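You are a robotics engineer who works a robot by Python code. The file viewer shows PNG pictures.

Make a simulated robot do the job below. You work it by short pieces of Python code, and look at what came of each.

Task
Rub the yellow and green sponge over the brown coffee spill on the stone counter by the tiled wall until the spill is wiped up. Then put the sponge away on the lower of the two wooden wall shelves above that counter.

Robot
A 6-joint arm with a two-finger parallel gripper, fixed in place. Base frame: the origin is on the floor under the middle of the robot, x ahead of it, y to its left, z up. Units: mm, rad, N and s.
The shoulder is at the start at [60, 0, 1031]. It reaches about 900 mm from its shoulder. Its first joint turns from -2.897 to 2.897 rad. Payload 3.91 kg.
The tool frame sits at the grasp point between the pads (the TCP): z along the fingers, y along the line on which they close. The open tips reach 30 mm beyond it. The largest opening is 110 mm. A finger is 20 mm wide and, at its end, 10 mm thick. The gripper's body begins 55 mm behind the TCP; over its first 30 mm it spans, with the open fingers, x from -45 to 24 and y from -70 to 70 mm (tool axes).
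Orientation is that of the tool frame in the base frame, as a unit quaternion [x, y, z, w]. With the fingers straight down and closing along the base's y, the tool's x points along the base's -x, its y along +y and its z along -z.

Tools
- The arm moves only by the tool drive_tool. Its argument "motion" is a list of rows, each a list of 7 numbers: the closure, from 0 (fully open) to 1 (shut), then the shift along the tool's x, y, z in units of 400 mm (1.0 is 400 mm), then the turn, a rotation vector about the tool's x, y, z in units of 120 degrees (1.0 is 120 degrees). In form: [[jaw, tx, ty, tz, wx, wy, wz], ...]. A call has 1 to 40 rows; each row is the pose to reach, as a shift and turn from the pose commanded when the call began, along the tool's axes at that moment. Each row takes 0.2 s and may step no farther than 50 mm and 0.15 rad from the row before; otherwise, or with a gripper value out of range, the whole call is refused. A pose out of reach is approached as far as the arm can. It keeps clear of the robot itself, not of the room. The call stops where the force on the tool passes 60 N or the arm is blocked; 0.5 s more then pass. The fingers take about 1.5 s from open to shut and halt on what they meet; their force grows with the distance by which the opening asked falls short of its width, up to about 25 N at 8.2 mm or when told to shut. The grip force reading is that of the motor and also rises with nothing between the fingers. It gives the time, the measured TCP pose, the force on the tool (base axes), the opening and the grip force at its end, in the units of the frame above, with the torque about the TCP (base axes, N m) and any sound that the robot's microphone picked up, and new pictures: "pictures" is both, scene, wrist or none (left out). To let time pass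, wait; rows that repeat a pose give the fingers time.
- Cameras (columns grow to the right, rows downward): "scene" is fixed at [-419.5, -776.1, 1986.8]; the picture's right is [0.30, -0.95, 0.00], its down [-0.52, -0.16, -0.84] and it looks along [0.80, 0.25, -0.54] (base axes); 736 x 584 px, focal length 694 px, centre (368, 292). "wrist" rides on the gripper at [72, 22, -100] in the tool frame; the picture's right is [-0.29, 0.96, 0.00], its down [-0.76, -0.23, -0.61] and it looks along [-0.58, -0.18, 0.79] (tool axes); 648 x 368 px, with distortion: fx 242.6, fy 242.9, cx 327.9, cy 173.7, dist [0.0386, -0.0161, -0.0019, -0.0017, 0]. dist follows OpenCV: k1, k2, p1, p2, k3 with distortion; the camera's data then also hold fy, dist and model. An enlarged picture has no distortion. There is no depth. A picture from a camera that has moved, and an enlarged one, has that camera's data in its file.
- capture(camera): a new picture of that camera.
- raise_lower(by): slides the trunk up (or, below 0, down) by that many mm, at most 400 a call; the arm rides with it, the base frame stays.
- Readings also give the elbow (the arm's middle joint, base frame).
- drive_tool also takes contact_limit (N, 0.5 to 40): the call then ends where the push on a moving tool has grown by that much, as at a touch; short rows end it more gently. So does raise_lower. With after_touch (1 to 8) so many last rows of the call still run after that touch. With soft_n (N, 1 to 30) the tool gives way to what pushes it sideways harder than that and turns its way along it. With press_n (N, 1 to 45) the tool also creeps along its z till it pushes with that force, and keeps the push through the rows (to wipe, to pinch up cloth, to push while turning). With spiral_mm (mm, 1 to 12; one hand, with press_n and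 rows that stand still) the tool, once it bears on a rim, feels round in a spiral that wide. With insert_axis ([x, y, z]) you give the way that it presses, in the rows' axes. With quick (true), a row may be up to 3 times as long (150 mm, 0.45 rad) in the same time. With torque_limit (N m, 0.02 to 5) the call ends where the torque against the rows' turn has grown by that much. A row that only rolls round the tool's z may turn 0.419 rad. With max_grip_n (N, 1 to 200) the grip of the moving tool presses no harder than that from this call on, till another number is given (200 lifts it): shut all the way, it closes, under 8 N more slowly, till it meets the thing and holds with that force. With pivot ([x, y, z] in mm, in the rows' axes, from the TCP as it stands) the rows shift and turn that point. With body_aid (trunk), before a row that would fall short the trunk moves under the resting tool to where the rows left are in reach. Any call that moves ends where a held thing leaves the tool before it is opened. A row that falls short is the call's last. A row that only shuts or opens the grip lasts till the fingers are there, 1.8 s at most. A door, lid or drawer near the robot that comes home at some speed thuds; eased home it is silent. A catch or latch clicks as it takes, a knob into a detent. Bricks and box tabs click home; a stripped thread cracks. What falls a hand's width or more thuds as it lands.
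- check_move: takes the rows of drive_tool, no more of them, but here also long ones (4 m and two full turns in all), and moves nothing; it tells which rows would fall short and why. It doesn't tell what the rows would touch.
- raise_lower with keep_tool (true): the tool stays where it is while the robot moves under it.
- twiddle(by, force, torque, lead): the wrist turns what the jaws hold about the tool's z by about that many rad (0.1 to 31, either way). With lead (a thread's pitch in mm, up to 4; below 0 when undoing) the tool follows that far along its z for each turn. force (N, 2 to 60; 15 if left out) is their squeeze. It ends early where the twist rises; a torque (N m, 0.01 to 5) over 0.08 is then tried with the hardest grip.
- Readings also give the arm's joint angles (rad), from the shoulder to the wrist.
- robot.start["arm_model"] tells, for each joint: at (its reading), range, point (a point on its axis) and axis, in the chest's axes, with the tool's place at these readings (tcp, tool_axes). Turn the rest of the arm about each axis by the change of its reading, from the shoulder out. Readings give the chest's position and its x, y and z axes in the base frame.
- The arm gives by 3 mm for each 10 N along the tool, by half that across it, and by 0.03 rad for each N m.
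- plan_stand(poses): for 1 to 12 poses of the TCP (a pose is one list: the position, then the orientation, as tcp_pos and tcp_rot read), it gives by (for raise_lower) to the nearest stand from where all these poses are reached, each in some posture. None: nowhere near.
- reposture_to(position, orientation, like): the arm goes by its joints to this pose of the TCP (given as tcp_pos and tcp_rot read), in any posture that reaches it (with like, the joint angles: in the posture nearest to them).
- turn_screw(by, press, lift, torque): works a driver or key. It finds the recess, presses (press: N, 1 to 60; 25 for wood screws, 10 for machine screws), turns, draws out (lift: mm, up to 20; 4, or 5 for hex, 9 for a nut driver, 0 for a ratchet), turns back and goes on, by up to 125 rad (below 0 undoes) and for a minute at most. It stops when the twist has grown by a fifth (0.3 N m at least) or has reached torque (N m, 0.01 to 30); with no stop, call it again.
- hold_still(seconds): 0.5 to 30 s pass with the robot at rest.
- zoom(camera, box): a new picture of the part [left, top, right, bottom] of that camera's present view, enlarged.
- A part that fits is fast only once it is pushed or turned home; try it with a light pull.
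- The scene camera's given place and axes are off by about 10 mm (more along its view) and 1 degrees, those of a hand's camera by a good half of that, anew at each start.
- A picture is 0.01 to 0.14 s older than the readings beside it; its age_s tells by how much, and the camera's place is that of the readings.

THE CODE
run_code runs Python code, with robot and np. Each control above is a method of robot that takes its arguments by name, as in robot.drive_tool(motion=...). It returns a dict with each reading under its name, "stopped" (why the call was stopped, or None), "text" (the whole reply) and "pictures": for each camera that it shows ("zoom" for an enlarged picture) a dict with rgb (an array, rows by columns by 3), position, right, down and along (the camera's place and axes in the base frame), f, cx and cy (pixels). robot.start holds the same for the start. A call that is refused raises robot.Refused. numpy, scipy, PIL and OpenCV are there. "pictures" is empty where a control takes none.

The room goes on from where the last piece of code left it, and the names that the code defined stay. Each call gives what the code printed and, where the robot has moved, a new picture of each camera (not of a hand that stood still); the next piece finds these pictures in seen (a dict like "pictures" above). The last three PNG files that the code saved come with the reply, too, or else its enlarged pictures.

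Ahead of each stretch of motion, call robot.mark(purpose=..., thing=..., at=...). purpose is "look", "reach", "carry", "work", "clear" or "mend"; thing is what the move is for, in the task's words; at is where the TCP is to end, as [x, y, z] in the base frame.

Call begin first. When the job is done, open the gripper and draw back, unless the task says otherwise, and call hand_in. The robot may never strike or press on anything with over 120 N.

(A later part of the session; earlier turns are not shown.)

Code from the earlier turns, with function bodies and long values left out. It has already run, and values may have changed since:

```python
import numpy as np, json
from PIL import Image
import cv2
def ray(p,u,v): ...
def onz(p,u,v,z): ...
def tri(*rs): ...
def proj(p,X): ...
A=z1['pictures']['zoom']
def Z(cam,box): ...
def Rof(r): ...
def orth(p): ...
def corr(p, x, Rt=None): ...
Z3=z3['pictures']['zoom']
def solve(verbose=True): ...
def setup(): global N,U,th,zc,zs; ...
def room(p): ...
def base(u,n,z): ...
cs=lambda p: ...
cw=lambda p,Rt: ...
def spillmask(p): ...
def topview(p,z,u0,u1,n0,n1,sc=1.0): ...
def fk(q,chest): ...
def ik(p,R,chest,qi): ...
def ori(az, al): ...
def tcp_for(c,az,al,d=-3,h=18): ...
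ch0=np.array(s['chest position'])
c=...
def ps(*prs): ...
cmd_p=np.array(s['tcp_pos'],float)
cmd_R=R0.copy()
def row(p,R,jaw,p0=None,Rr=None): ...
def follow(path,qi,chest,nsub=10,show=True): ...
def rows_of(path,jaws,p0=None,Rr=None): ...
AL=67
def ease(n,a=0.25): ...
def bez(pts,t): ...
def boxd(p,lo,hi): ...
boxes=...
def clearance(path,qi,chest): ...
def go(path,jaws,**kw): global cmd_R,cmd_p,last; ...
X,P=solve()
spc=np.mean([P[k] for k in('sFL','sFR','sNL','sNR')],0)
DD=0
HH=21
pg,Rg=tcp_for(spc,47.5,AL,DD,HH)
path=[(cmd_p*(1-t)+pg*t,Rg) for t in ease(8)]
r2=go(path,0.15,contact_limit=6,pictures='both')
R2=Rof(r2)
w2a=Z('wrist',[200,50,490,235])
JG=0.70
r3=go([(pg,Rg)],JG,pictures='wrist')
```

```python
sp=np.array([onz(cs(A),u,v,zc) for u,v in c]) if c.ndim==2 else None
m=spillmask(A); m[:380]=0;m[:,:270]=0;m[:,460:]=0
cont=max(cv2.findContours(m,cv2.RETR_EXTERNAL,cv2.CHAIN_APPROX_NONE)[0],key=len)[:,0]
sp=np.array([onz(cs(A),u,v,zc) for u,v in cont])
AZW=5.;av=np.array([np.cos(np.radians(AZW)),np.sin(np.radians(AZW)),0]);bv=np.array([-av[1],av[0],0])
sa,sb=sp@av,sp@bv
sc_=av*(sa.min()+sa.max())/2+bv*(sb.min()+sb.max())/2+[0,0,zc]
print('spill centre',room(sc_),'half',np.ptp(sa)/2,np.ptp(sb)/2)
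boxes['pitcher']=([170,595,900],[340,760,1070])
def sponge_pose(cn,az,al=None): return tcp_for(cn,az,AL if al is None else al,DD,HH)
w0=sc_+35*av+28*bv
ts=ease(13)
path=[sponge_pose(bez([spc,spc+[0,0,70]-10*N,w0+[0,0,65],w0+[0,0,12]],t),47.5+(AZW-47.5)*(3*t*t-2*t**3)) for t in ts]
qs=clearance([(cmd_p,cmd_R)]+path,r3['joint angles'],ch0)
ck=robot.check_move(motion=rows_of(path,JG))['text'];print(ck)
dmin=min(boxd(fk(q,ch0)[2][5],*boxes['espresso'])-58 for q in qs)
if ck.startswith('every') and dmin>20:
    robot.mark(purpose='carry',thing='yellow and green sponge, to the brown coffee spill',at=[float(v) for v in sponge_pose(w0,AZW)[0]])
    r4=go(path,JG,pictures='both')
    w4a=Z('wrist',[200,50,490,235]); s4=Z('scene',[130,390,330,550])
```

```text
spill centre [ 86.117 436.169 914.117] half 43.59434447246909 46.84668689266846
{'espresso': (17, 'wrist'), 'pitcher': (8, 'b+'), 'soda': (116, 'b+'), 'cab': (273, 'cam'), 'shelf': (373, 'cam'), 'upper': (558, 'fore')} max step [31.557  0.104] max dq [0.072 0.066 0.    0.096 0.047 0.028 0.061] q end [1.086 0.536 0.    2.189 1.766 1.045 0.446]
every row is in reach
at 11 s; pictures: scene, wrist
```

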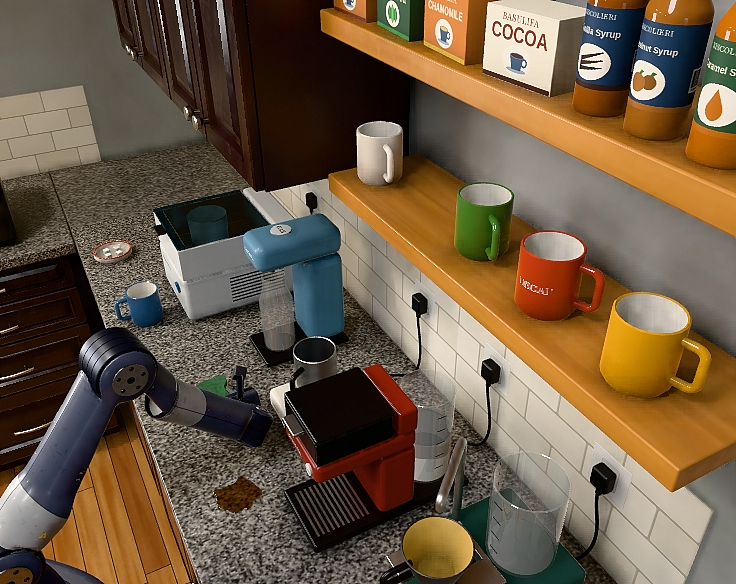

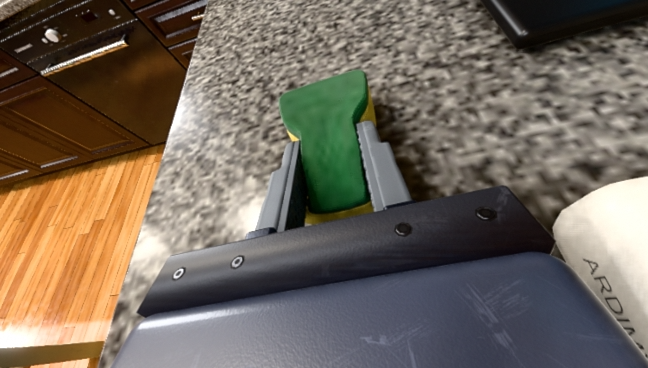

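```python
sm=lambda t:(lambda u:3*u*u-2*u**3)(np.clip(t,0,1))
path=[sponge_pose(bez([spc,spc+[0,0,70]-40*N,w0+[0,0,65]+20*U,w0+[0,0,12]],t),47.5+(AZW-47.5)*sm(t/0.85)) for t in ease(14)]
qs=clearance([(cmd_p,cmd_R)]+path,r3['joint angles'],ch0)
ck=robot.check_move(motion=rows_of(path,JG))['text'];print(ck)
dmin=min(boxd(fk(q,ch0)[2][5],*boxes['espresso'])-58 for q in qs)
if ck.startswith('every') and dmin>25:
    robot.mark(purpose='carry',thing='yellow and green sponge, to the brown coffee spill',at=[float(v) for v in sponge_pose(w0,AZW)[0]])
    r4=go(path,JG,pictures='both')
    w4a=Z('wrist',[200,50,490,235]); s4=Z('scene',[130,390,330,550])
```

```text
{'espresso': (33, 'wrist'), 'pitcher': (9, 'b+'), 'soda': (116, 'b+'), 'cab': (276, 'fore'), 'shelf': (376, 'fore'), 'upper': (558, 'fore')} max step [27.177  0.113] max dq [0.066 0.072 0.    0.102 0.073 0.044 0.048] q end [1.086 0.536 0.    2.189 1.766 1.045 0.446]
every row is in reach
time: 14.4
tcp_pos: [372.3, -219.9, 957.8]
tcp_rot: [0.834, 0.037, 0.55, -0.024]
contact_force: [0.1, 0.8, -0.6]
wrist_torque: [0.02, 0.0, 0.04]
finger_gap: 35.8
gripper_force: 7.8
joint angles: [1.086, 0.534, 0.0, 2.192, 1.766, 1.042, 0.443]
elbow: [132.8, -139.8, 1357.7]
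joints allow a turn about the tool's z of: [2.443, -3.316]
trunk travel left (down, up): [-471.0, 119.0]
chest position: [0.7, 0.4, 1030.7]
chest axes: [[1.0, 0.0, -0.0001], [0.0, 1.0, 0.0002], [0.0001, -0.0002, 1.0]]
stopped None room [109.861 418.203 957.8  ] err [-0.683  0.935 -1.039] [-0.001  0.003  0.001]
wrist [200, 50, 490, 235] 492.5 289.3 247.9 (372, 648, 3)
scene [130, 390, 330, 550] 2531.2 871.7 -357.7 (584, 736, 3)
at 14 s; pictures: scene, wrist, 114_zoom.png, 115_zoom.png
```

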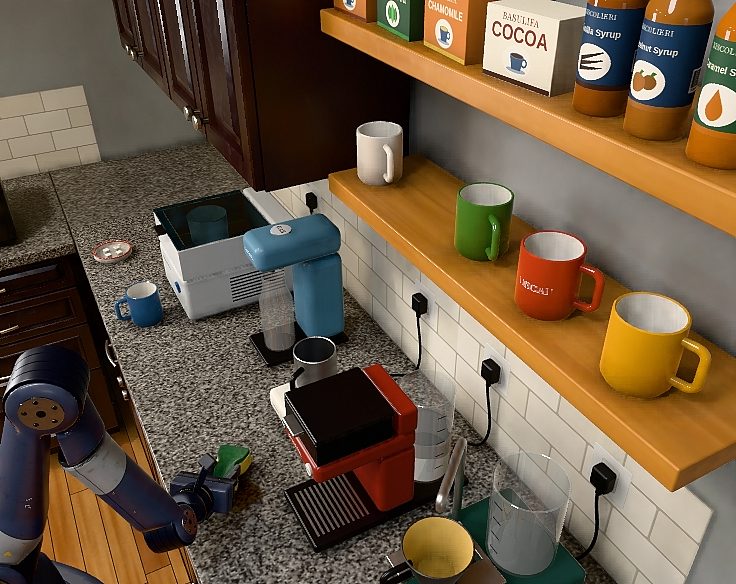

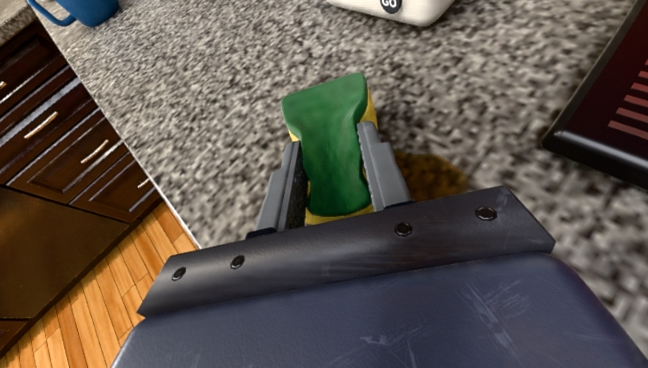

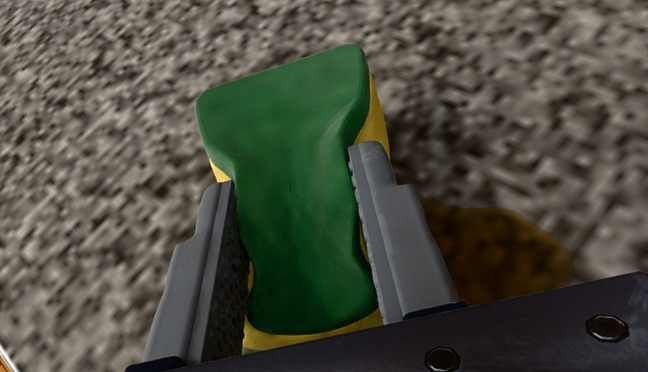

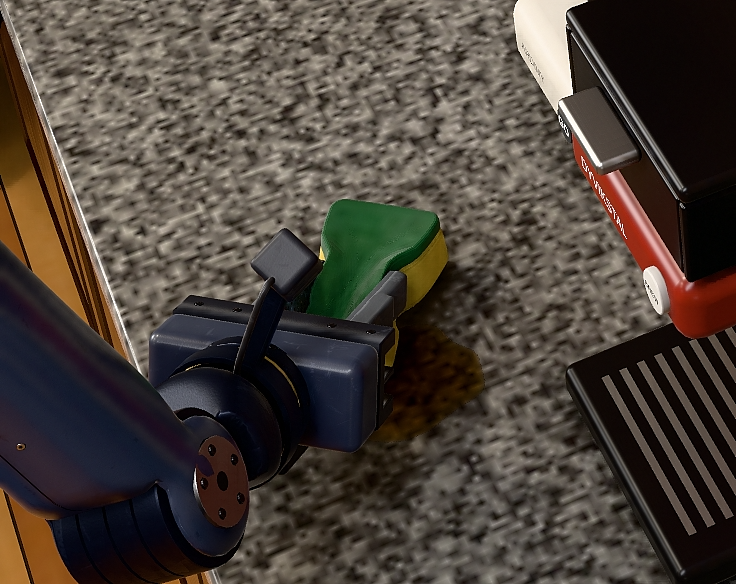

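```python
pw,Rw=sponge_pose(w0+[0,0,-4],AZW)
robot.mark(purpose='work',thing='brown coffee spill, with the sponge',at=[float(v) for v in pw])
path=[(cmd_p*(1-t)+pw*t,Rw) for t in np.linspace(0,1,7)[1:]]
r5=go(path,JG,contact_limit=6,pictures='both')
w5a=Z('wrist',[200,50,490,235]); s5=Z('scene',[160,420,290,530])
```

```text
time: 16.1
tcp_pos: [372.0, -220.2, 948.5]
tcp_rot: [0.833, 0.038, 0.552, -0.024]
contact_force: [-0.4, -0.4, 4.3]
wrist_torque: [-0.03, -0.02, 0.04]
finger_gap: 36.7
gripper_force: 9.5
joint angles: [1.084, 0.576, 0.0, 2.194, 1.794, 1.056, 0.393]
elbow: [140.5, -155.8, 1352.2]
joints allow a turn about the tool's z of: [2.618, -3.316]
trunk travel left (down, up): [-471.0, 119.0]
chest position: [0.7, 0.4, 1030.7]
chest axes: [[1.0, 0.0, -0.0001], [0.0, 1.0, 0.0002], [0.0001, -0.0002, 1.0]]
stopped in row 6: the force on the tool changed by as much as was asked; the commanded pose now lies on the row's line, as far along as the tool got
stopped stopped in row 6: the force on the tool changed by as much as was asked; the commanded pose now lies on the row's line, as far along as the tool got room [109.436 418.205 948.5  ] err [-0.983  0.635  5.661] [-0.002 -0.001  0.003]
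wrist [200, 50, 490, 235] 492.5 289.3 247.9 (372, 648, 3)
scene [160, 420, 290, 530] 3681.7 1127.2 -679.6 (584, 736, 3)
at 16 s; pictures: scene, wrist, 118_zoom.png, 119_zoom.png
```

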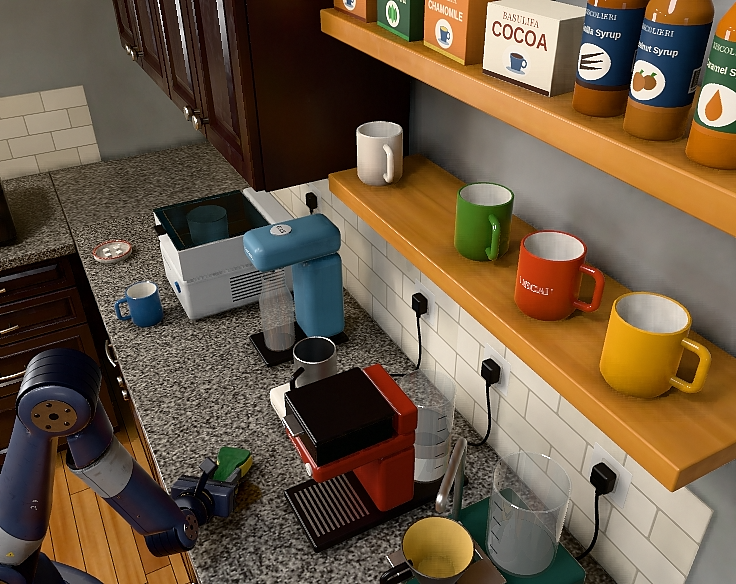

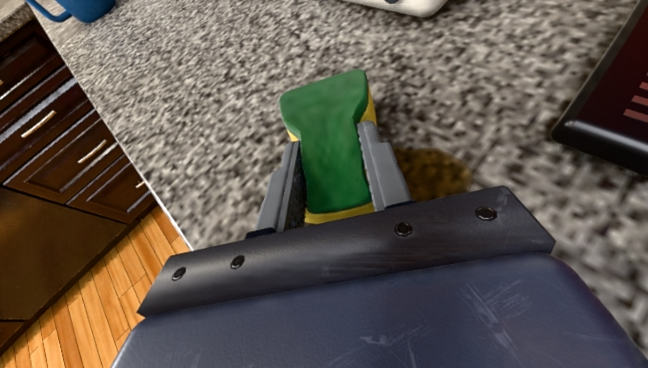

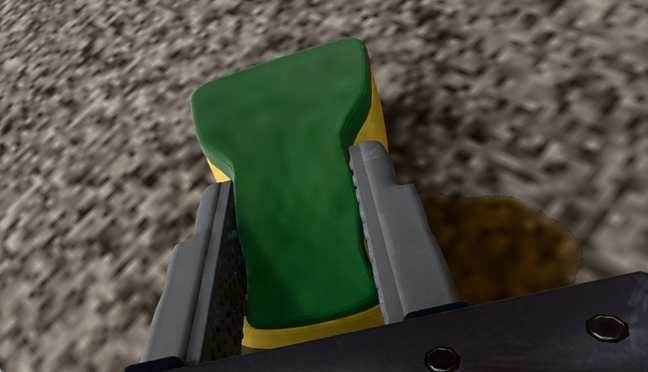

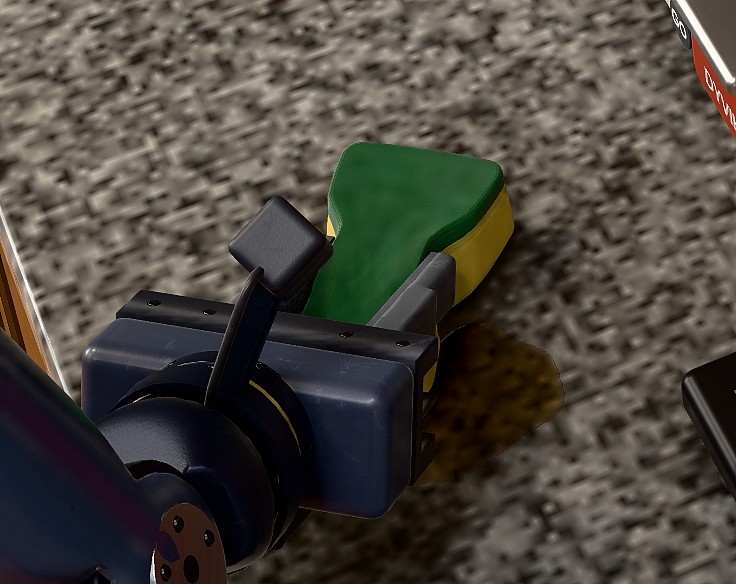

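```python
cmd_p=np.array([pw[0],pw[1],948.0]);cmd_R=Rw
def wipe_pose(a,b):
    p,R=sponge_pose(sc_+a*av+b*bv,AZW);p[2]=cmd_p[2];return p,R
ab=[]
nst=7
for k in range(1,nst*4+1):
    ph=k/4
    b=np.interp(ph,[0,0.5,1.2,nst-1,nst],[28,32,30,-32,-32])
    amp=np.interp(ph,[0,1,2.5,4.5,6,7],[19,36,46,46,34,38])
    ab.append((16+amp*np.cos(np.pi*ph),b))
path=[wipe_pose(a,b) for a,b in ab]
boxes['espresso']=([-110,503,1075],[42,860,1185]);boxes['tray']=([-110,512,900],[42,700,938])
qs=clearance([(cmd_p,cmd_R)]+path,r5['joint angles'],ch0)
ck=robot.check_move(motion=rows_of(path,JG))['text'];print(ck)
dn=[float(v) for v in Rw.T@[0,0,-1]]
if ck.startswith('every'):
    robot.mark(purpose='work',thing='brown coffee spill, with the sponge',at=[float(v) for v in path[-1][0]])
    r6=go(path,JG,press_n=6,insert_axis=dn,pictures='both')
    w6a=Z('wrist',[160,30,490,235]); s6=Z('scene',[175,440,305,550])
```

```text
{'espresso': (21, 'cam'), 'pitcher': (165, 'b+'), 'soda': (346, 'b-'), 'cab': (389, 'cam'), 'shelf': (427, 'cam'), 'upper': (579, 'fore'), 'tray': (13, 'b+')} max step [32.687  0.   ] max dq [0.118 0.017 0.    0.045 0.106 0.047 0.025] q end [1.332 0.626 0.    2.055 1.517 1.146 0.502]
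every row is in reach
time: 22.2
tcp_pos: [321.1, -284.6, 945.2]
tcp_rot: [0.831, 0.037, 0.554, -0.024]
contact_force: [2.4, 0.4, 5.6]
wrist_torque: [-0.01, -0.11, 0.0]
finger_gap: 36.2
gripper_force: 10.0
joint angles: [1.332, 0.639, 0.0, 2.059, 1.529, 1.15, 0.482]
elbow: [107.6, -187.3, 1340.8]
joints allow a turn about the tool's z of: [2.443, -3.491]
trunk travel left (down, up): [-471.0, 119.0]
chest position: [0.7, 0.3, 1030.8]
chest axes: [[1.0, 0.0001, -0.0001], [-0.0001, 1.0, 0.0002], [0.0001, -0.0002, 1.0]]
stopped None room [ 27.956 428.16  945.2  ] err [-0.329  0.975 -2.8  ] [-0.001 -0.007  0.001]
wrist [160, 30, 490, 235] 445.4 328.0 259.7 (372, 648, 3)
scene [175, 440, 305, 550] 3681.7 1047.6 -785.7 (584, 736, 3)
at 22 s; pictures: scene, wrist, 123_zoom.png, 124_zoom.png
```

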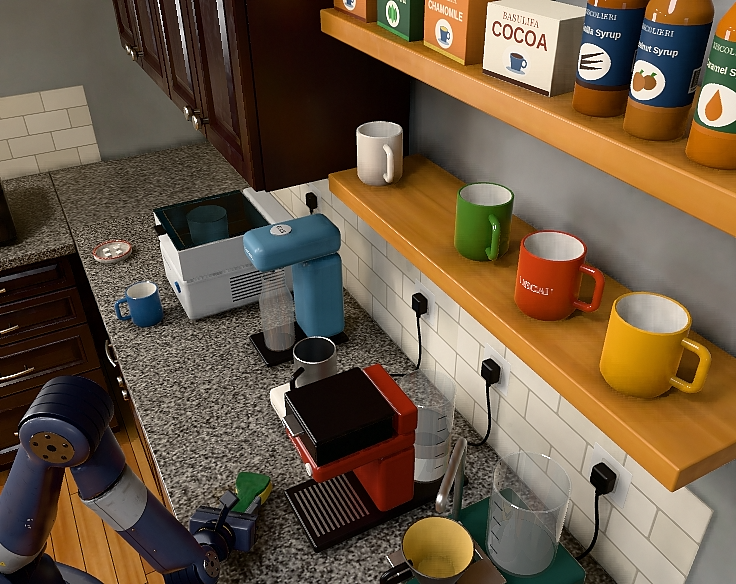

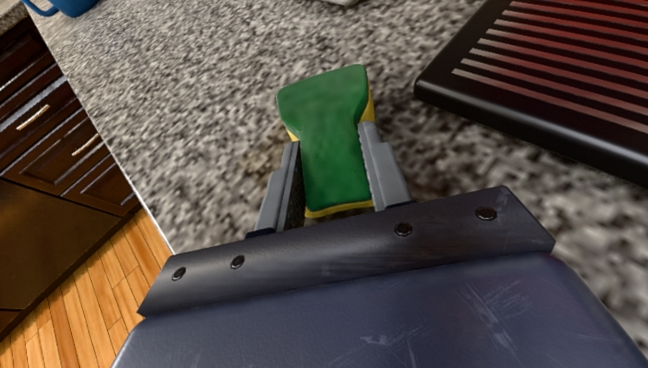

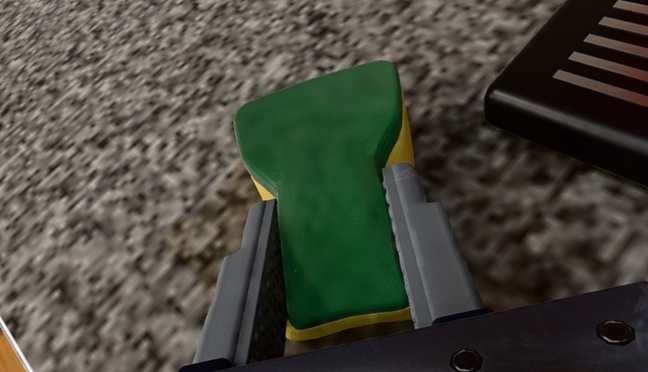

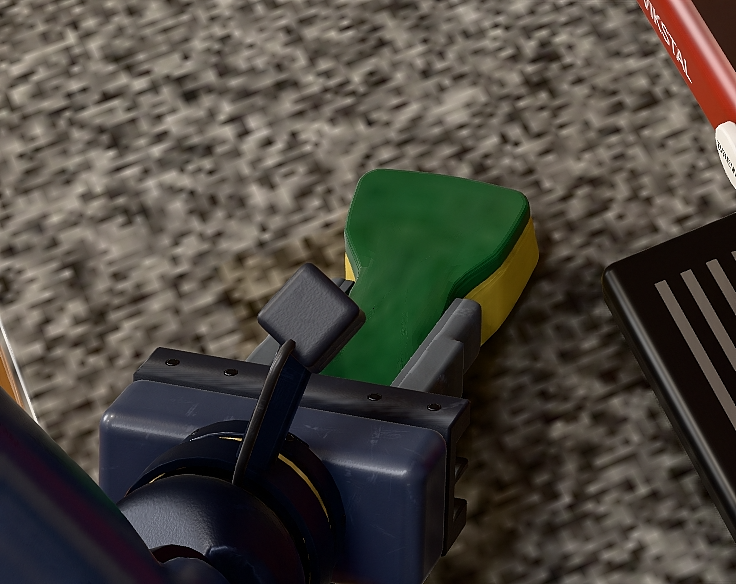

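```python
cmd_p=np.array([path[-1][0][0],path[-1][0][1],944.5]);cmd_R=Rw
ab=[]
nst=10
for k in range(1,nst*4+1):
    ph=k/4
    b=np.interp(ph,[0,1.5,8.5,nst],[-32,-32,38,38])
    amp=np.interp(ph,[0,1,3,7,9,10],[38,36,46,46,42,42])
    ab.append((16-amp*np.cos(np.pi*ph),b))
path=[wipe_pose(a,b) for a,b in ab]
qs=clearance([(cmd_p,cmd_R)]+path,r6['joint angles'],ch0)
ck=robot.check_move(motion=rows_of(path,JG))['text'];print(ck)
if ck.startswith('every'):
    robot.mark(purpose='work',thing='brown coffee spill, with the sponge',at=[float(v) for v in path[-1][0]])
    r7=go(path,JG,press_n=6,insert_axis=dn,pictures='both')
    w7a=Z('wrist',[160,30,490,235]); s7=Z('scene',[175,440,305,550])
```

```text
{'espresso': (21, 'cam'), 'pitcher': (163, 'cam'), 'soda': (344, 'b-'), 'cab': (391, 'cam'), 'shelf': (429, 'cam'), 'upper': (576, 'fore'), 'tray': (10, 'b+')} max step [32.623  0.   ] max dq [0.121 0.016 0.    0.045 0.111 0.045 0.024] q end [1.304 0.562 0.    2.272 1.613 1.135 0.334]
every row is in reach
time: 30.7
tcp_pos: [312.4, -216.1, 944.9]
tcp_rot: [0.831, 0.037, 0.554, -0.024]
contact_force: [3.6, -0.4, 6.5]
wrist_torque: [0.01, -0.17, -0.01]
finger_gap: 36.7
gripper_force: 10.1
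joint angles: [1.306, 0.571, 0.0, 2.276, 1.621, 1.143, 0.319]
elbow: [106.5, -166.3, 1351.1]
joints allow a turn about the tool's z of: [2.618, -3.316]
trunk travel left (down, up): [-471.0, 119.0]
chest position: [0.7, 0.5, 1030.8]
chest axes: [[1.0, 0.0001, 0.0], [-0.0001, 1.0, 0.0001], [0.0, -0.0001, 1.0]]
stopped None room [ 69.967 373.36  944.9  ] err [1.056 0.09  0.4  ] [-0.001 -0.007  0.001]
wrist [160, 30, 490, 235] 445.4 328.0 259.7 (372, 648, 3)
scene [175, 440, 305, 550] 3681.7 1047.6 -785.7 (584, 736, 3)
at 31 s; pictures: scene, wrist, 128_zoom.png, 129_zoom.png
```

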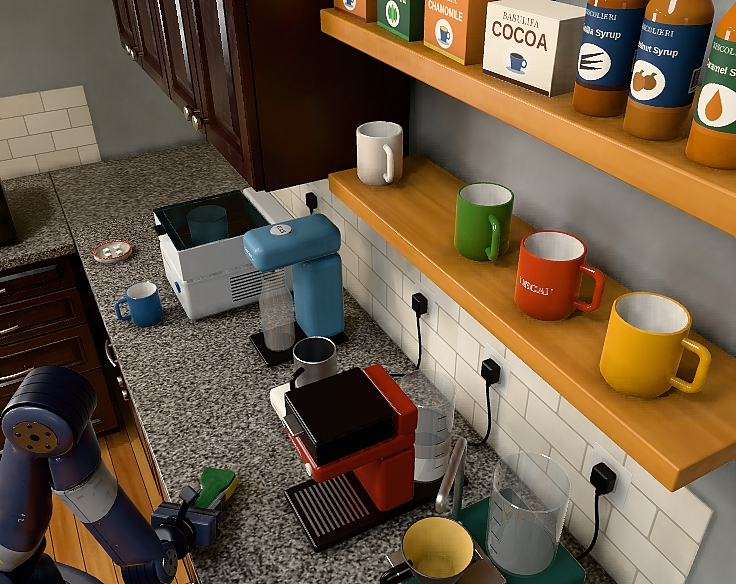

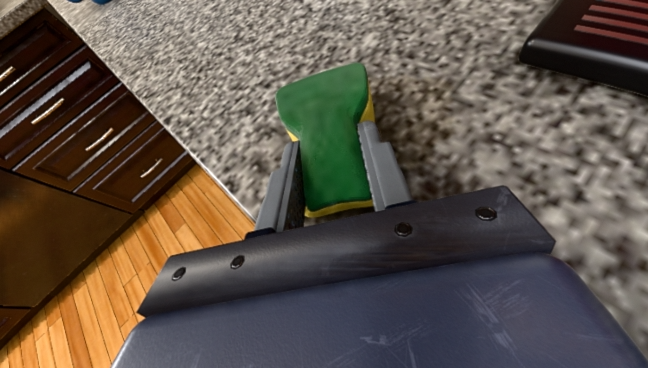

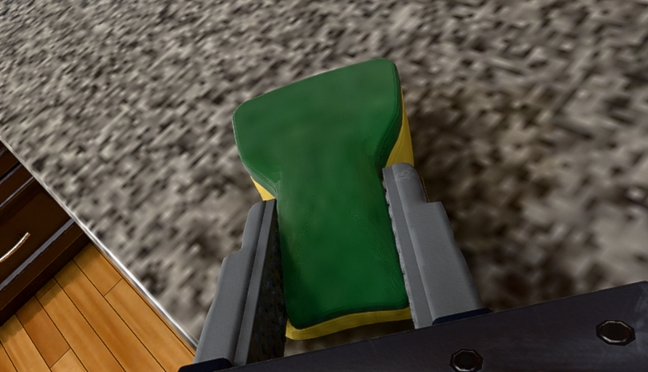

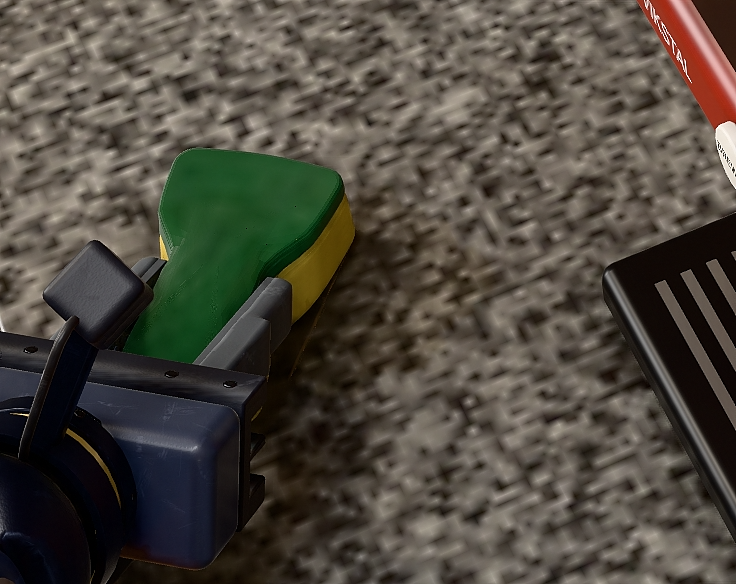

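```python
def chroma(p,name,sg=5,cam=None):
    im=cv2.GaussianBlur(p['rgb'].astype(np.float32),(0,0),sg)
    ch=(im[...,0]-im[...,2])/(im[...,0]+im[...,2]+1)
    v=np.clip((ch-0.05)/0.25,0,1)
    out=cv2.applyColorMap((v*255).astype(np.uint8),cv2.COLORMAP_JET)[...,::-1].copy()
    pl=proj(cs(p) if cam is None else cam,sp).astype(np.int32)
    cv2.polylines(out,[pl],True,(255,255,255),1)
    Image.fromarray(np.hstack([p['rgb'],out])).save(name)
    mk=np.zeros(ch.shape,np.uint8);cv2.fillPoly(mk,[pl],1)
    ring=cv2.dilate(mk,np.ones((61,61)))-cv2.dilate(mk,np.ones((21,21)))
    print(name,'inside',np.percentile(ch[mk>0],[10,50,90,99]),'ring',np.percentile(ch[ring>0],[10,50,90,99]))
chroma(s6,'c6.png');chroma(s7,'c7.png');chroma(A,'c0.png')
```

```text
c6.png inside [-0.171 -0.047  0.176  0.306] ring [-0.1    0.078  0.375  0.865]
c7.png inside [0.12  0.243 0.768 0.886] ring [-0.101  0.1    0.198  0.753]
c0.png inside [0.446 0.938 0.961 0.967] ring [0.065 0.076 0.085 0.094]
at 31 s; pictures: c6.png, c7.png, c0.png
```

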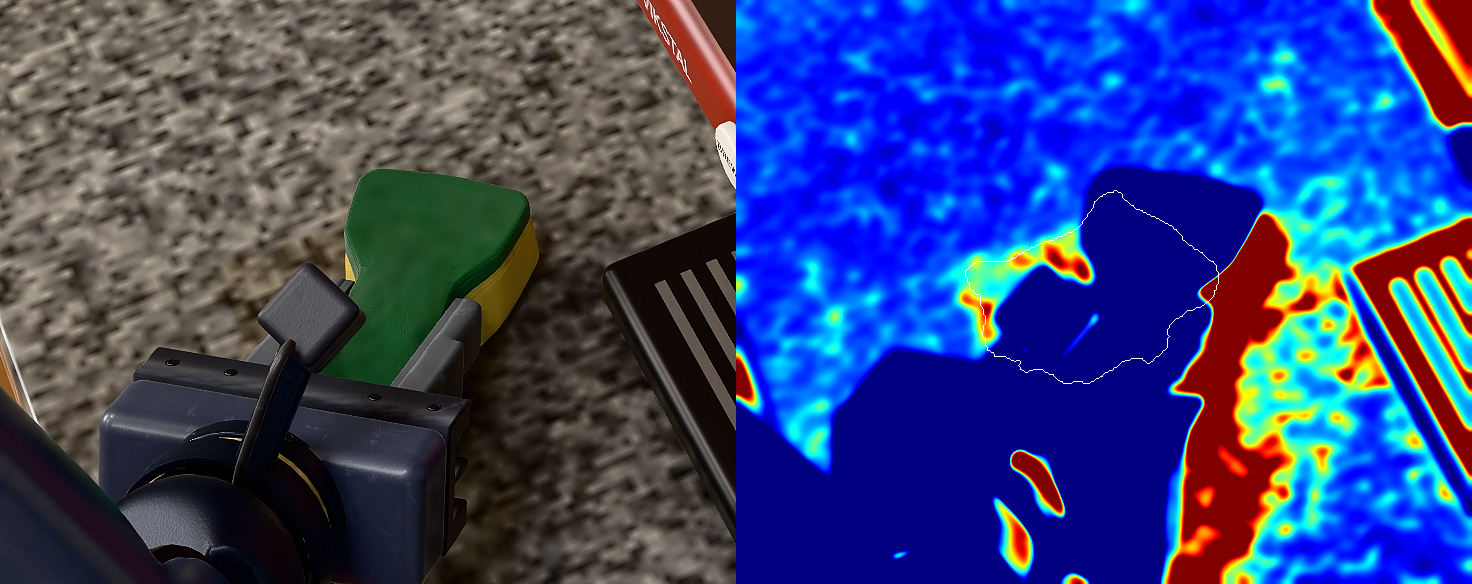

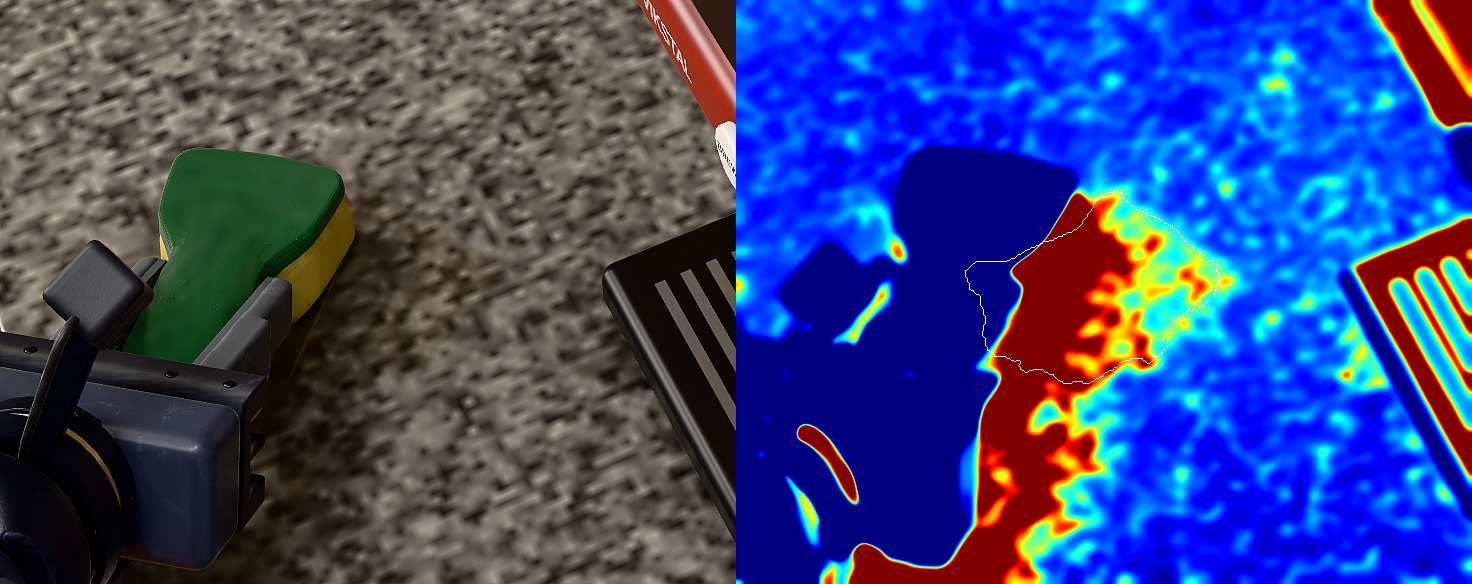

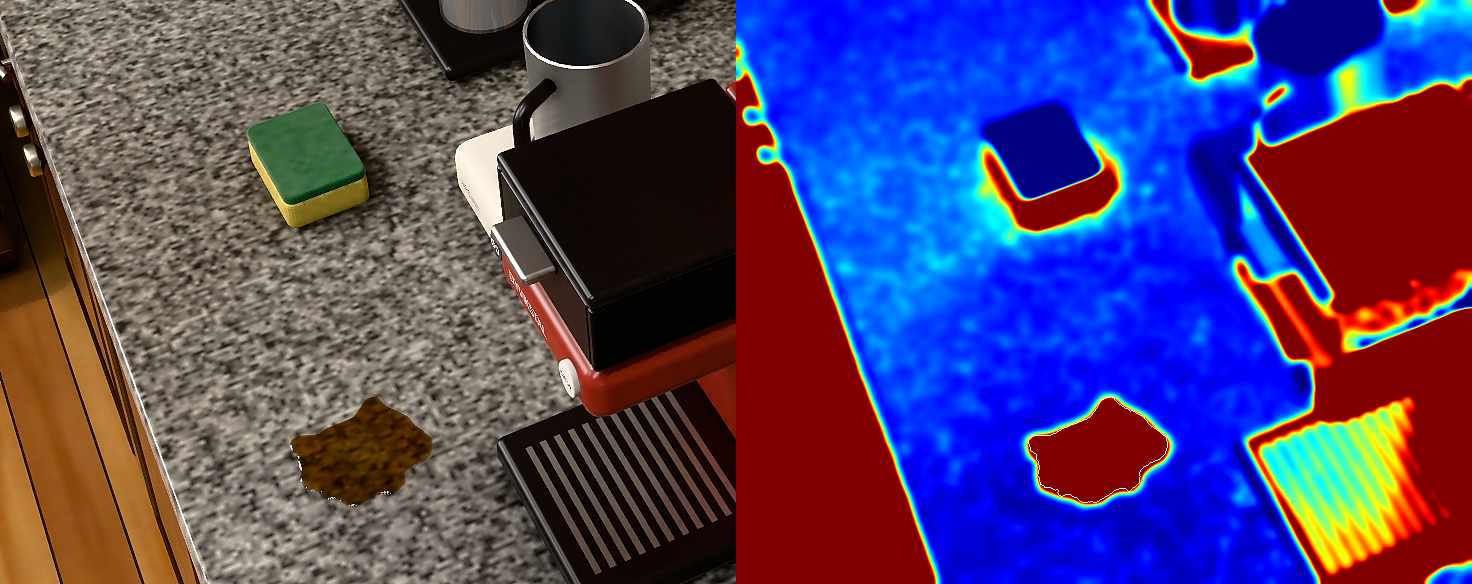

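```python
tc=onz(cw(r7['pictures']['wrist'],Rof(r7)),520,61,zc);print('tray corner',room(tc),(tc-sc_)@av,(tc-sc_)@bv)
cmd_p=np.array([path[-1][0][0],path[-1][0][1],944.5]);cmd_R=Rw
ab=[]
nst=10
for k in range(1,nst*4+1):
    ph=k/4
    b=np.interp(ph,[0,1,7,nst],[38,30,-35,-35])
    amp=np.interp(ph,[0,1,3,5,7,10],[42,42,46,46,38,38])
    ab.append((16-amp*np.cos(np.pi*ph),b))
path=[wipe_pose(a,b) for a,b in ab]
qs=clearance([(cmd_p,cmd_R)]+path,r7['joint angles'],ch0)
ck=robot.check_move(motion=rows_of(path,JG))['text'];print(ck)
if ck.startswith('every'):
    robot.mark(purpose='work',thing='brown coffee spill, with the sponge',at=[float(v) for v in path[-1][0]])
    r8=go(path,JG,press_n=6,insert_axis=dn,pictures='both')
    w8a=Z('wrist',[160,30,490,235]); s8=Z('scene',[175,440,305,550]);chroma(s8,'c8.png')
```

```text
tray corner [ 36.346 519.632 914.117] 15.041418452821286 -96.0043513579673
{'espresso': (18, 'cam'), 'pitcher': (163, 'cam'), 'soda': (345, 'b-'), 'cab': (391, 'cam'), 'shelf': (427, 'cam'), 'upper': (576, 'fore'), 'tray': (7, 'b+')} max step [32.639  0.   ] max dq [0.116 0.016 0.    0.044 0.105 0.045 0.024] q end [1.333 0.641 0.    2.046 1.518 1.146 0.496]
every row is in reach
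time: 39.2
tcp_pos: [321.5, -289.0, 943.9]
tcp_rot: [0.831, 0.037, 0.554, -0.024]
contact_force: [3.0, 0.5, 6.2]
wrist_torque: [0.01, -0.13, -0.01]
finger_gap: 36.7
gripper_force: 9.9
joint angles: [1.333, 0.646, 0.0, 2.049, 1.527, 1.152, 0.483]
elbow: [105.0, -188.0, 1340.9]
joints allow a turn about the tool's z of: [2.443, -3.491]
trunk travel left (down, up): [-471.0, 119.0]
chest position: [0.7, 0.3, 1030.8]
chest axes: [[1.0, 0.0001, -0.0001], [-0.0001, 1.0, 0.0003], [0.0001, -0.0003, 1.0]]
stopped None room [ 25.144 431.568 943.9  ] err [-0.191 -0.436 -0.6  ] [-0.001 -0.007  0.001]
wrist [160, 30, 490, 235] 445.4 328.0 259.7 (372, 648, 3)
scene [175, 440, 305, 550] 3681.7 1047.6 -785.7 (584, 736, 3)
c8.png inside [-0.171 -0.035  0.127  0.213] ring [-0.114  0.036  0.124  0.825]
at 39 s; pictures: scene, wrist, c8.png
```

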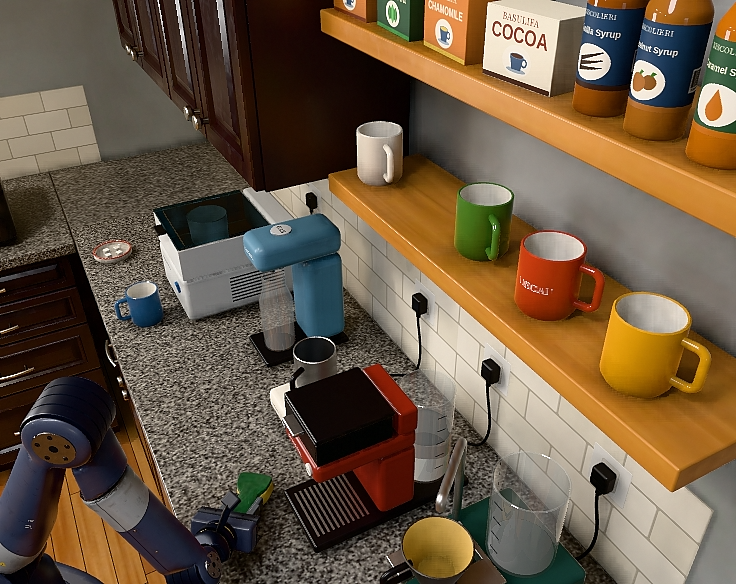

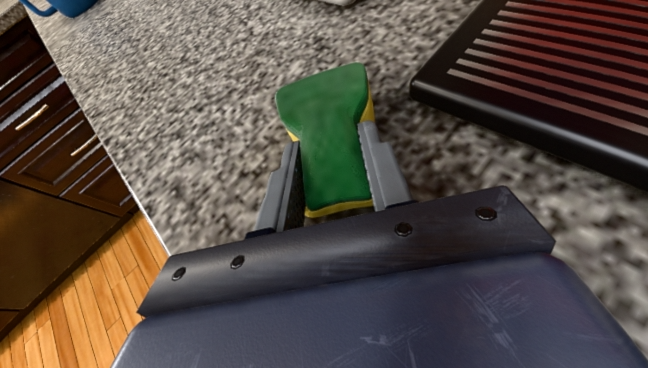

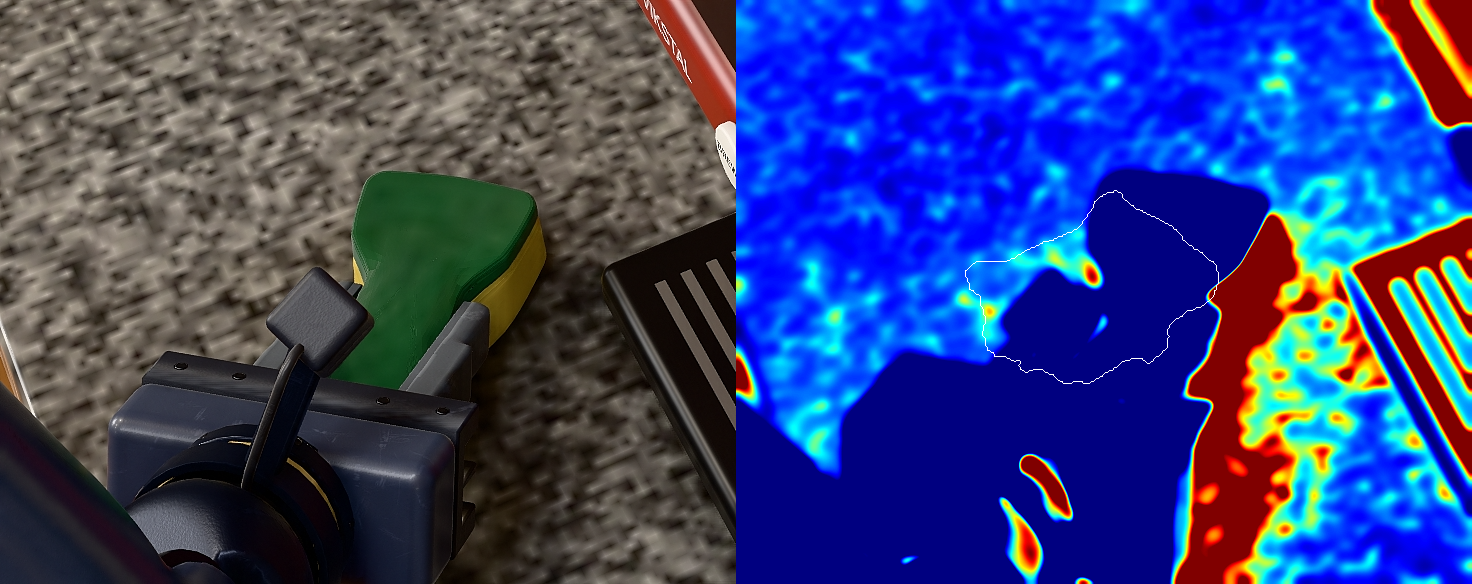

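```python
cmd_p=np.array([path[-1][0][0],path[-1][0][1],943.5]);cmd_R=Rw
ab=[]
nst=7
for k in range(1,nst*4+1):
    ph=k/4
    b=np.interp(ph,[0,6,nst],[-35,30,30])
    amp=np.interp(ph,[0,1,2,7],[38,40,46,46])
    ab.append((16-amp*np.cos(np.pi*ph),b))
path=[wipe_pose(a,b) for a,b in ab]
qs=clearance([(cmd_p,cmd_R)]+path,r8['joint angles'],ch0)
ck=robot.check_move(motion=rows_of(path,JG))['text'];print(ck)
if ck.startswith('every'):
    robot.mark(purpose='work',thing='brown coffee spill, with the sponge',at=[float(v) for v in path[-1][0]])
    r9=go(path,JG,press_n=6,insert_axis=dn)
    if r9['stopped'] is None:
        robot.mark(purpose='carry',thing='yellow and green sponge, to the lower wooden wall shelf',at=[float(v) for v in sponge_pose(base(42,810,zs),-34)[0]])
        r10=robot.raise_lower(by=119);print(r10['text'])
        w10a=Z('wrist',[200,50,490,235]); s10=Z('scene',[175,440,305,550]);chroma(s10,'c10.png')
        s10b=Z('scene',[180,370,310,480]);Image.fromarray(s10b['rgb']).save('s10b.png');Image.fromarray(w10a['rgb']).save('w10a.png')
```

```text
{'espresso': (25, 'cam'), 'pitcher': (165, 'b+'), 'soda': (344, 'b-'), 'cab': (392, 'cam'), 'shelf': (432, 'cam'), 'upper': (576, 'fore'), 'tray': (12, 'b+')} max step [32.639  0.   ] max dq [0.123 0.016 0.    0.045 0.109 0.045 0.024] q end [0.994 0.603 0.    2.158 1.878 1.02  0.394]
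every row is in reach
time: 45.3
tcp_pos: [399.2, -216.2, 944.4]
tcp_rot: [0.832, 0.037, 0.553, -0.024]
contact_force: [-3.0, -0.5, 5.0]
wrist_torque: [-0.04, -0.03, -0.01]
finger_gap: 36.7
gripper_force: 10.1
joint angles: [0.997, 0.6, 0.0, 2.164, 1.88, 1.023, 0.389]
elbow: [161.0, -152.4, 1350.0]
joints allow a turn about the tool's z of: [2.618, -3.316]
trunk travel left (down, up): [-471.0, 119.0]
chest position: [0.3, 0.4, 1030.8]
chest axes: [[1.0, 0.0, 0.0003], [0.0, 1.0, 0.0001], [-0.0003, -0.0001, 1.0]]
stopped None room [131.58  434.499 944.4  ] err [-0.506  0.29   0.9  ] [-0.001 -0.004  0.001]
time: 47.3
tcp_pos: [400.0, -217.1, 1061.9]
tcp_rot: [0.834, 0.037, 0.551, -0.024]
contact_force: [0.1, -0.2, 0.3]
wrist_torque: [-0.02, 0.01, -0.01]
finger_gap: 35.6
gripper_force: 8.0
joint angles: [0.993, 0.606, 0.0, 2.161, 1.881, 1.021, 0.387]
elbow: [159.2, -153.0, 1466.2]
trunk travel left (down, up): [-590.0, 0.0]
chest position: [0.6, 0.1, 1148.9]
chest axes: [[1.0, 0.0, -0.0002], [0.0, 1.0, 0.0002], [0.0002, -0.0002, 1.0]]
wrist [200, 50, 490, 235] 492.5 289.3 247.9 (372, 648, 3)
scene [175, 440, 305, 550] 3681.7 1047.6 -785.7 (584, 736, 3)
c10.png inside [0.113 0.139 0.176 0.217] ring [0.093 0.126 0.168 0.2  ]
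scene [180, 370, 310, 480] 3681.7 1021.0 -414.1 (584, 736, 3)
at 47 s; pictures: scene, wrist, c10.png, s10b.png, w10a.png
```

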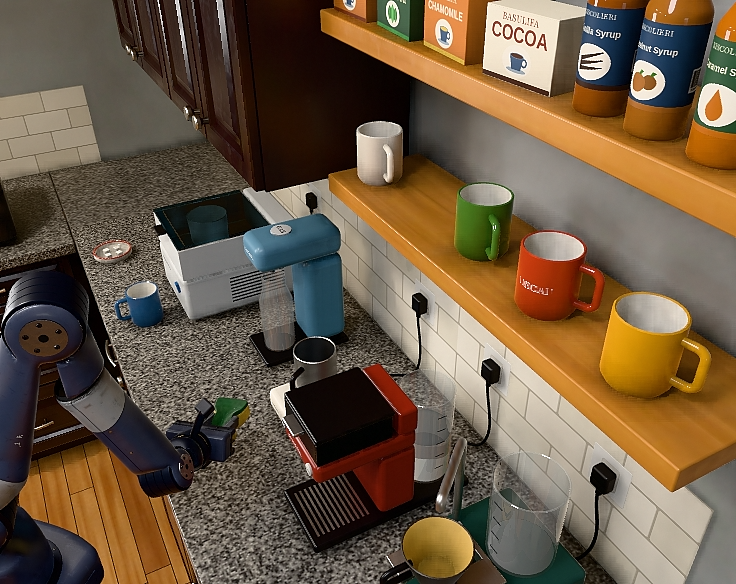

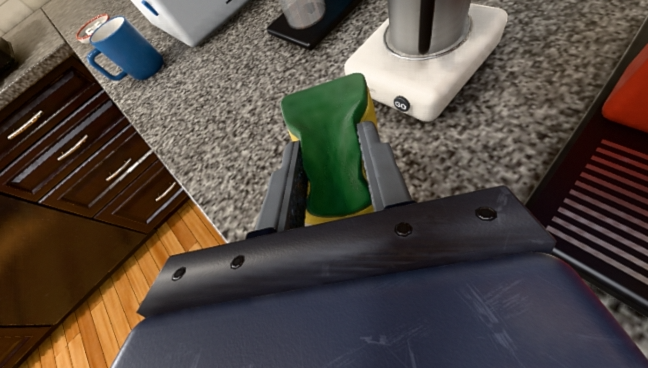

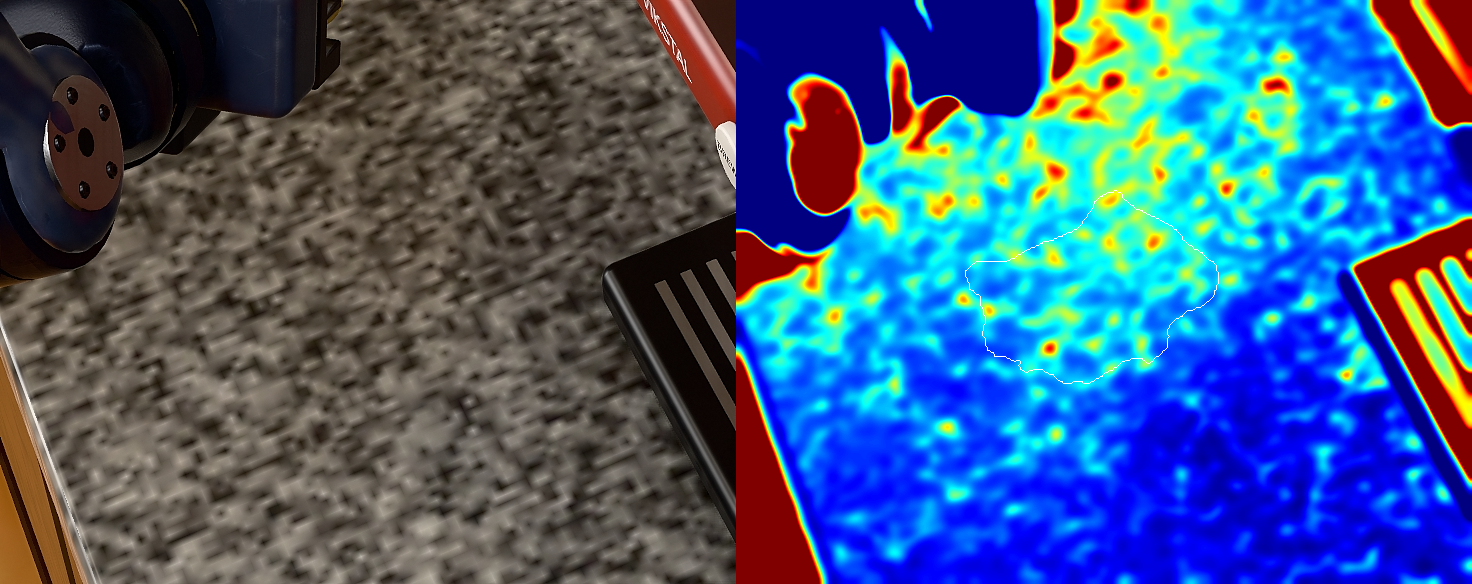

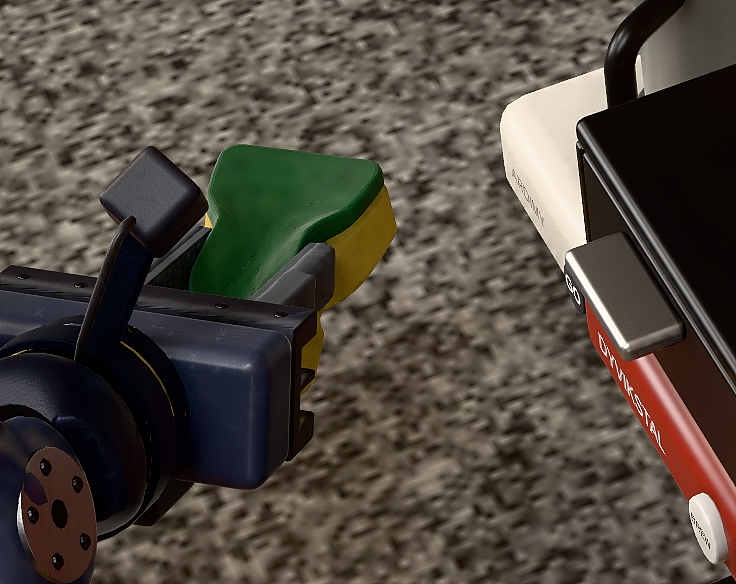

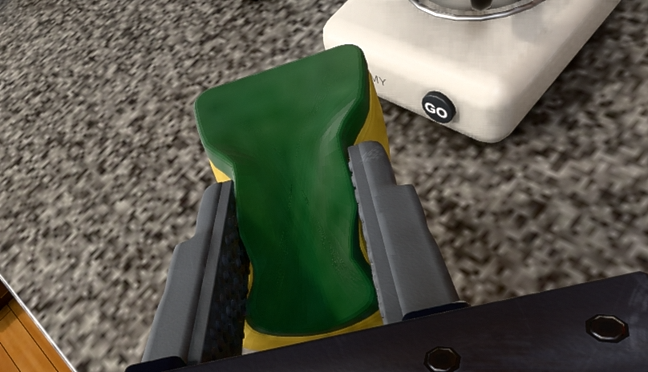

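```python
cmd_p=np.array([path[-1][0][0],path[-1][0][1],1062.7]);cmd_R=Rw
ch1=np.array(r10['chest position'])
for nm,top in [('white',(173,72)),('green',(430,229))]: print(nm,room(onz(cs(Z3),*top,zs+93)))
print('shelf front',X[14]+8-X[17])
AZS=-35.;hv=np.array([np.cos(np.radians(AZS)),np.sin(np.radians(AZS)),0])
cur=sc_+62*av+30*bv; cur[2]=cmd_p[2]-(HH+30*np.cos(np.radians(AL)))
tgt=base(42,810,zs)
prec=tgt-135*hv+[0,0,22]
pathC=[sponge_pose(bez([cur,cur+[0,0,220],prec-110*hv+[0,0,-10],prec],t),AZW+(AZS-AZW)*t**1.5) for t in ease(20)]
qs=clearance([(cmd_p,cmd_R)]+pathC,r10['joint angles'],ch1)
print(qs[::2])
tail=[sponge_pose(tgt-30*hv+[0,0,18],AZS),sponge_pose(tgt+[0,0,10],AZS,68.5),sponge_pose(tgt,AZS,68.5)]
follow([pathC[-1]]+tail,qs[-1],ch1)
print([np.linalg.norm(p-205*R[:,2]-ch1-[60,0,0]) for p,R in tail])
print(robot.check_move(motion=rows_of(pathC+tail,JG))['text'])
```

```text
white [ 202.926  823.271 1535.021]
green [-102.835  830.727 1535.021]
shelf front 746.5451058632468
{'espresso': (32, 'b+'), 'pitcher': (171, 'b+'), 'soda': (344, 'b-'), 'cab': (178, 'b-'), 'shelf': (136, 'b+'), 'upper': (150, 'cam'), 'tray': (132, 'b+')} max step [39.165  0.058] max dq [0.029 0.108 0.    0.102 0.099 0.028 0.182] q end [0.94  0.352 0.    0.902 0.434 0.786 2.692]
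[[0.995 0.578 0.    2.162 1.865 1.014 0.417]
 [0.997 0.417 0.    2.151 1.767 0.966 0.616]
 [1.016 0.212 0.    2.073 1.582 0.919 0.962]
 [1.046 0.09  0.    1.929 1.394 0.913 1.3  ]
 [1.074 0.054 0.    1.747 1.239 0.921 1.582]
 [1.088 0.076 0.    1.547 1.103 0.921 1.824]
 [1.081 0.134 0.    1.345 0.962 0.902 2.05 ]
 [1.049 0.212 0.    1.154 0.795 0.866 2.279]
 [0.994 0.293 0.    0.996 0.6   0.821 2.511]
 [0.947 0.345 0.    0.913 0.455 0.79  2.67 ]]
1 [0.876 0.711 0.    0.381 0.308 0.917 2.845] 0.0 tcp [  32.  753. 1493.] wr [  -2.  568. 1573.] el [  24.  257. 1444.]
2 [0.863 0.825 0.    0.225 0.294 0.928 2.868] 0.0 tcp [  37.  783. 1484.] wr [   3.  595. 1559.] el [  25.  289. 1418.]
3 [0.863 0.799 0.    0.303 0.306 0.878 2.848] 0.0 tcp [  37.  783. 1474.] wr [   3.  595. 1549.] el [  25.  282. 1424.]
[np.float64(676.3645916149497), np.float64(689.1708746117096), np.float64(683.2653360023414)]
every row is in reach
at 47 s; pictures: scene, wrist
```

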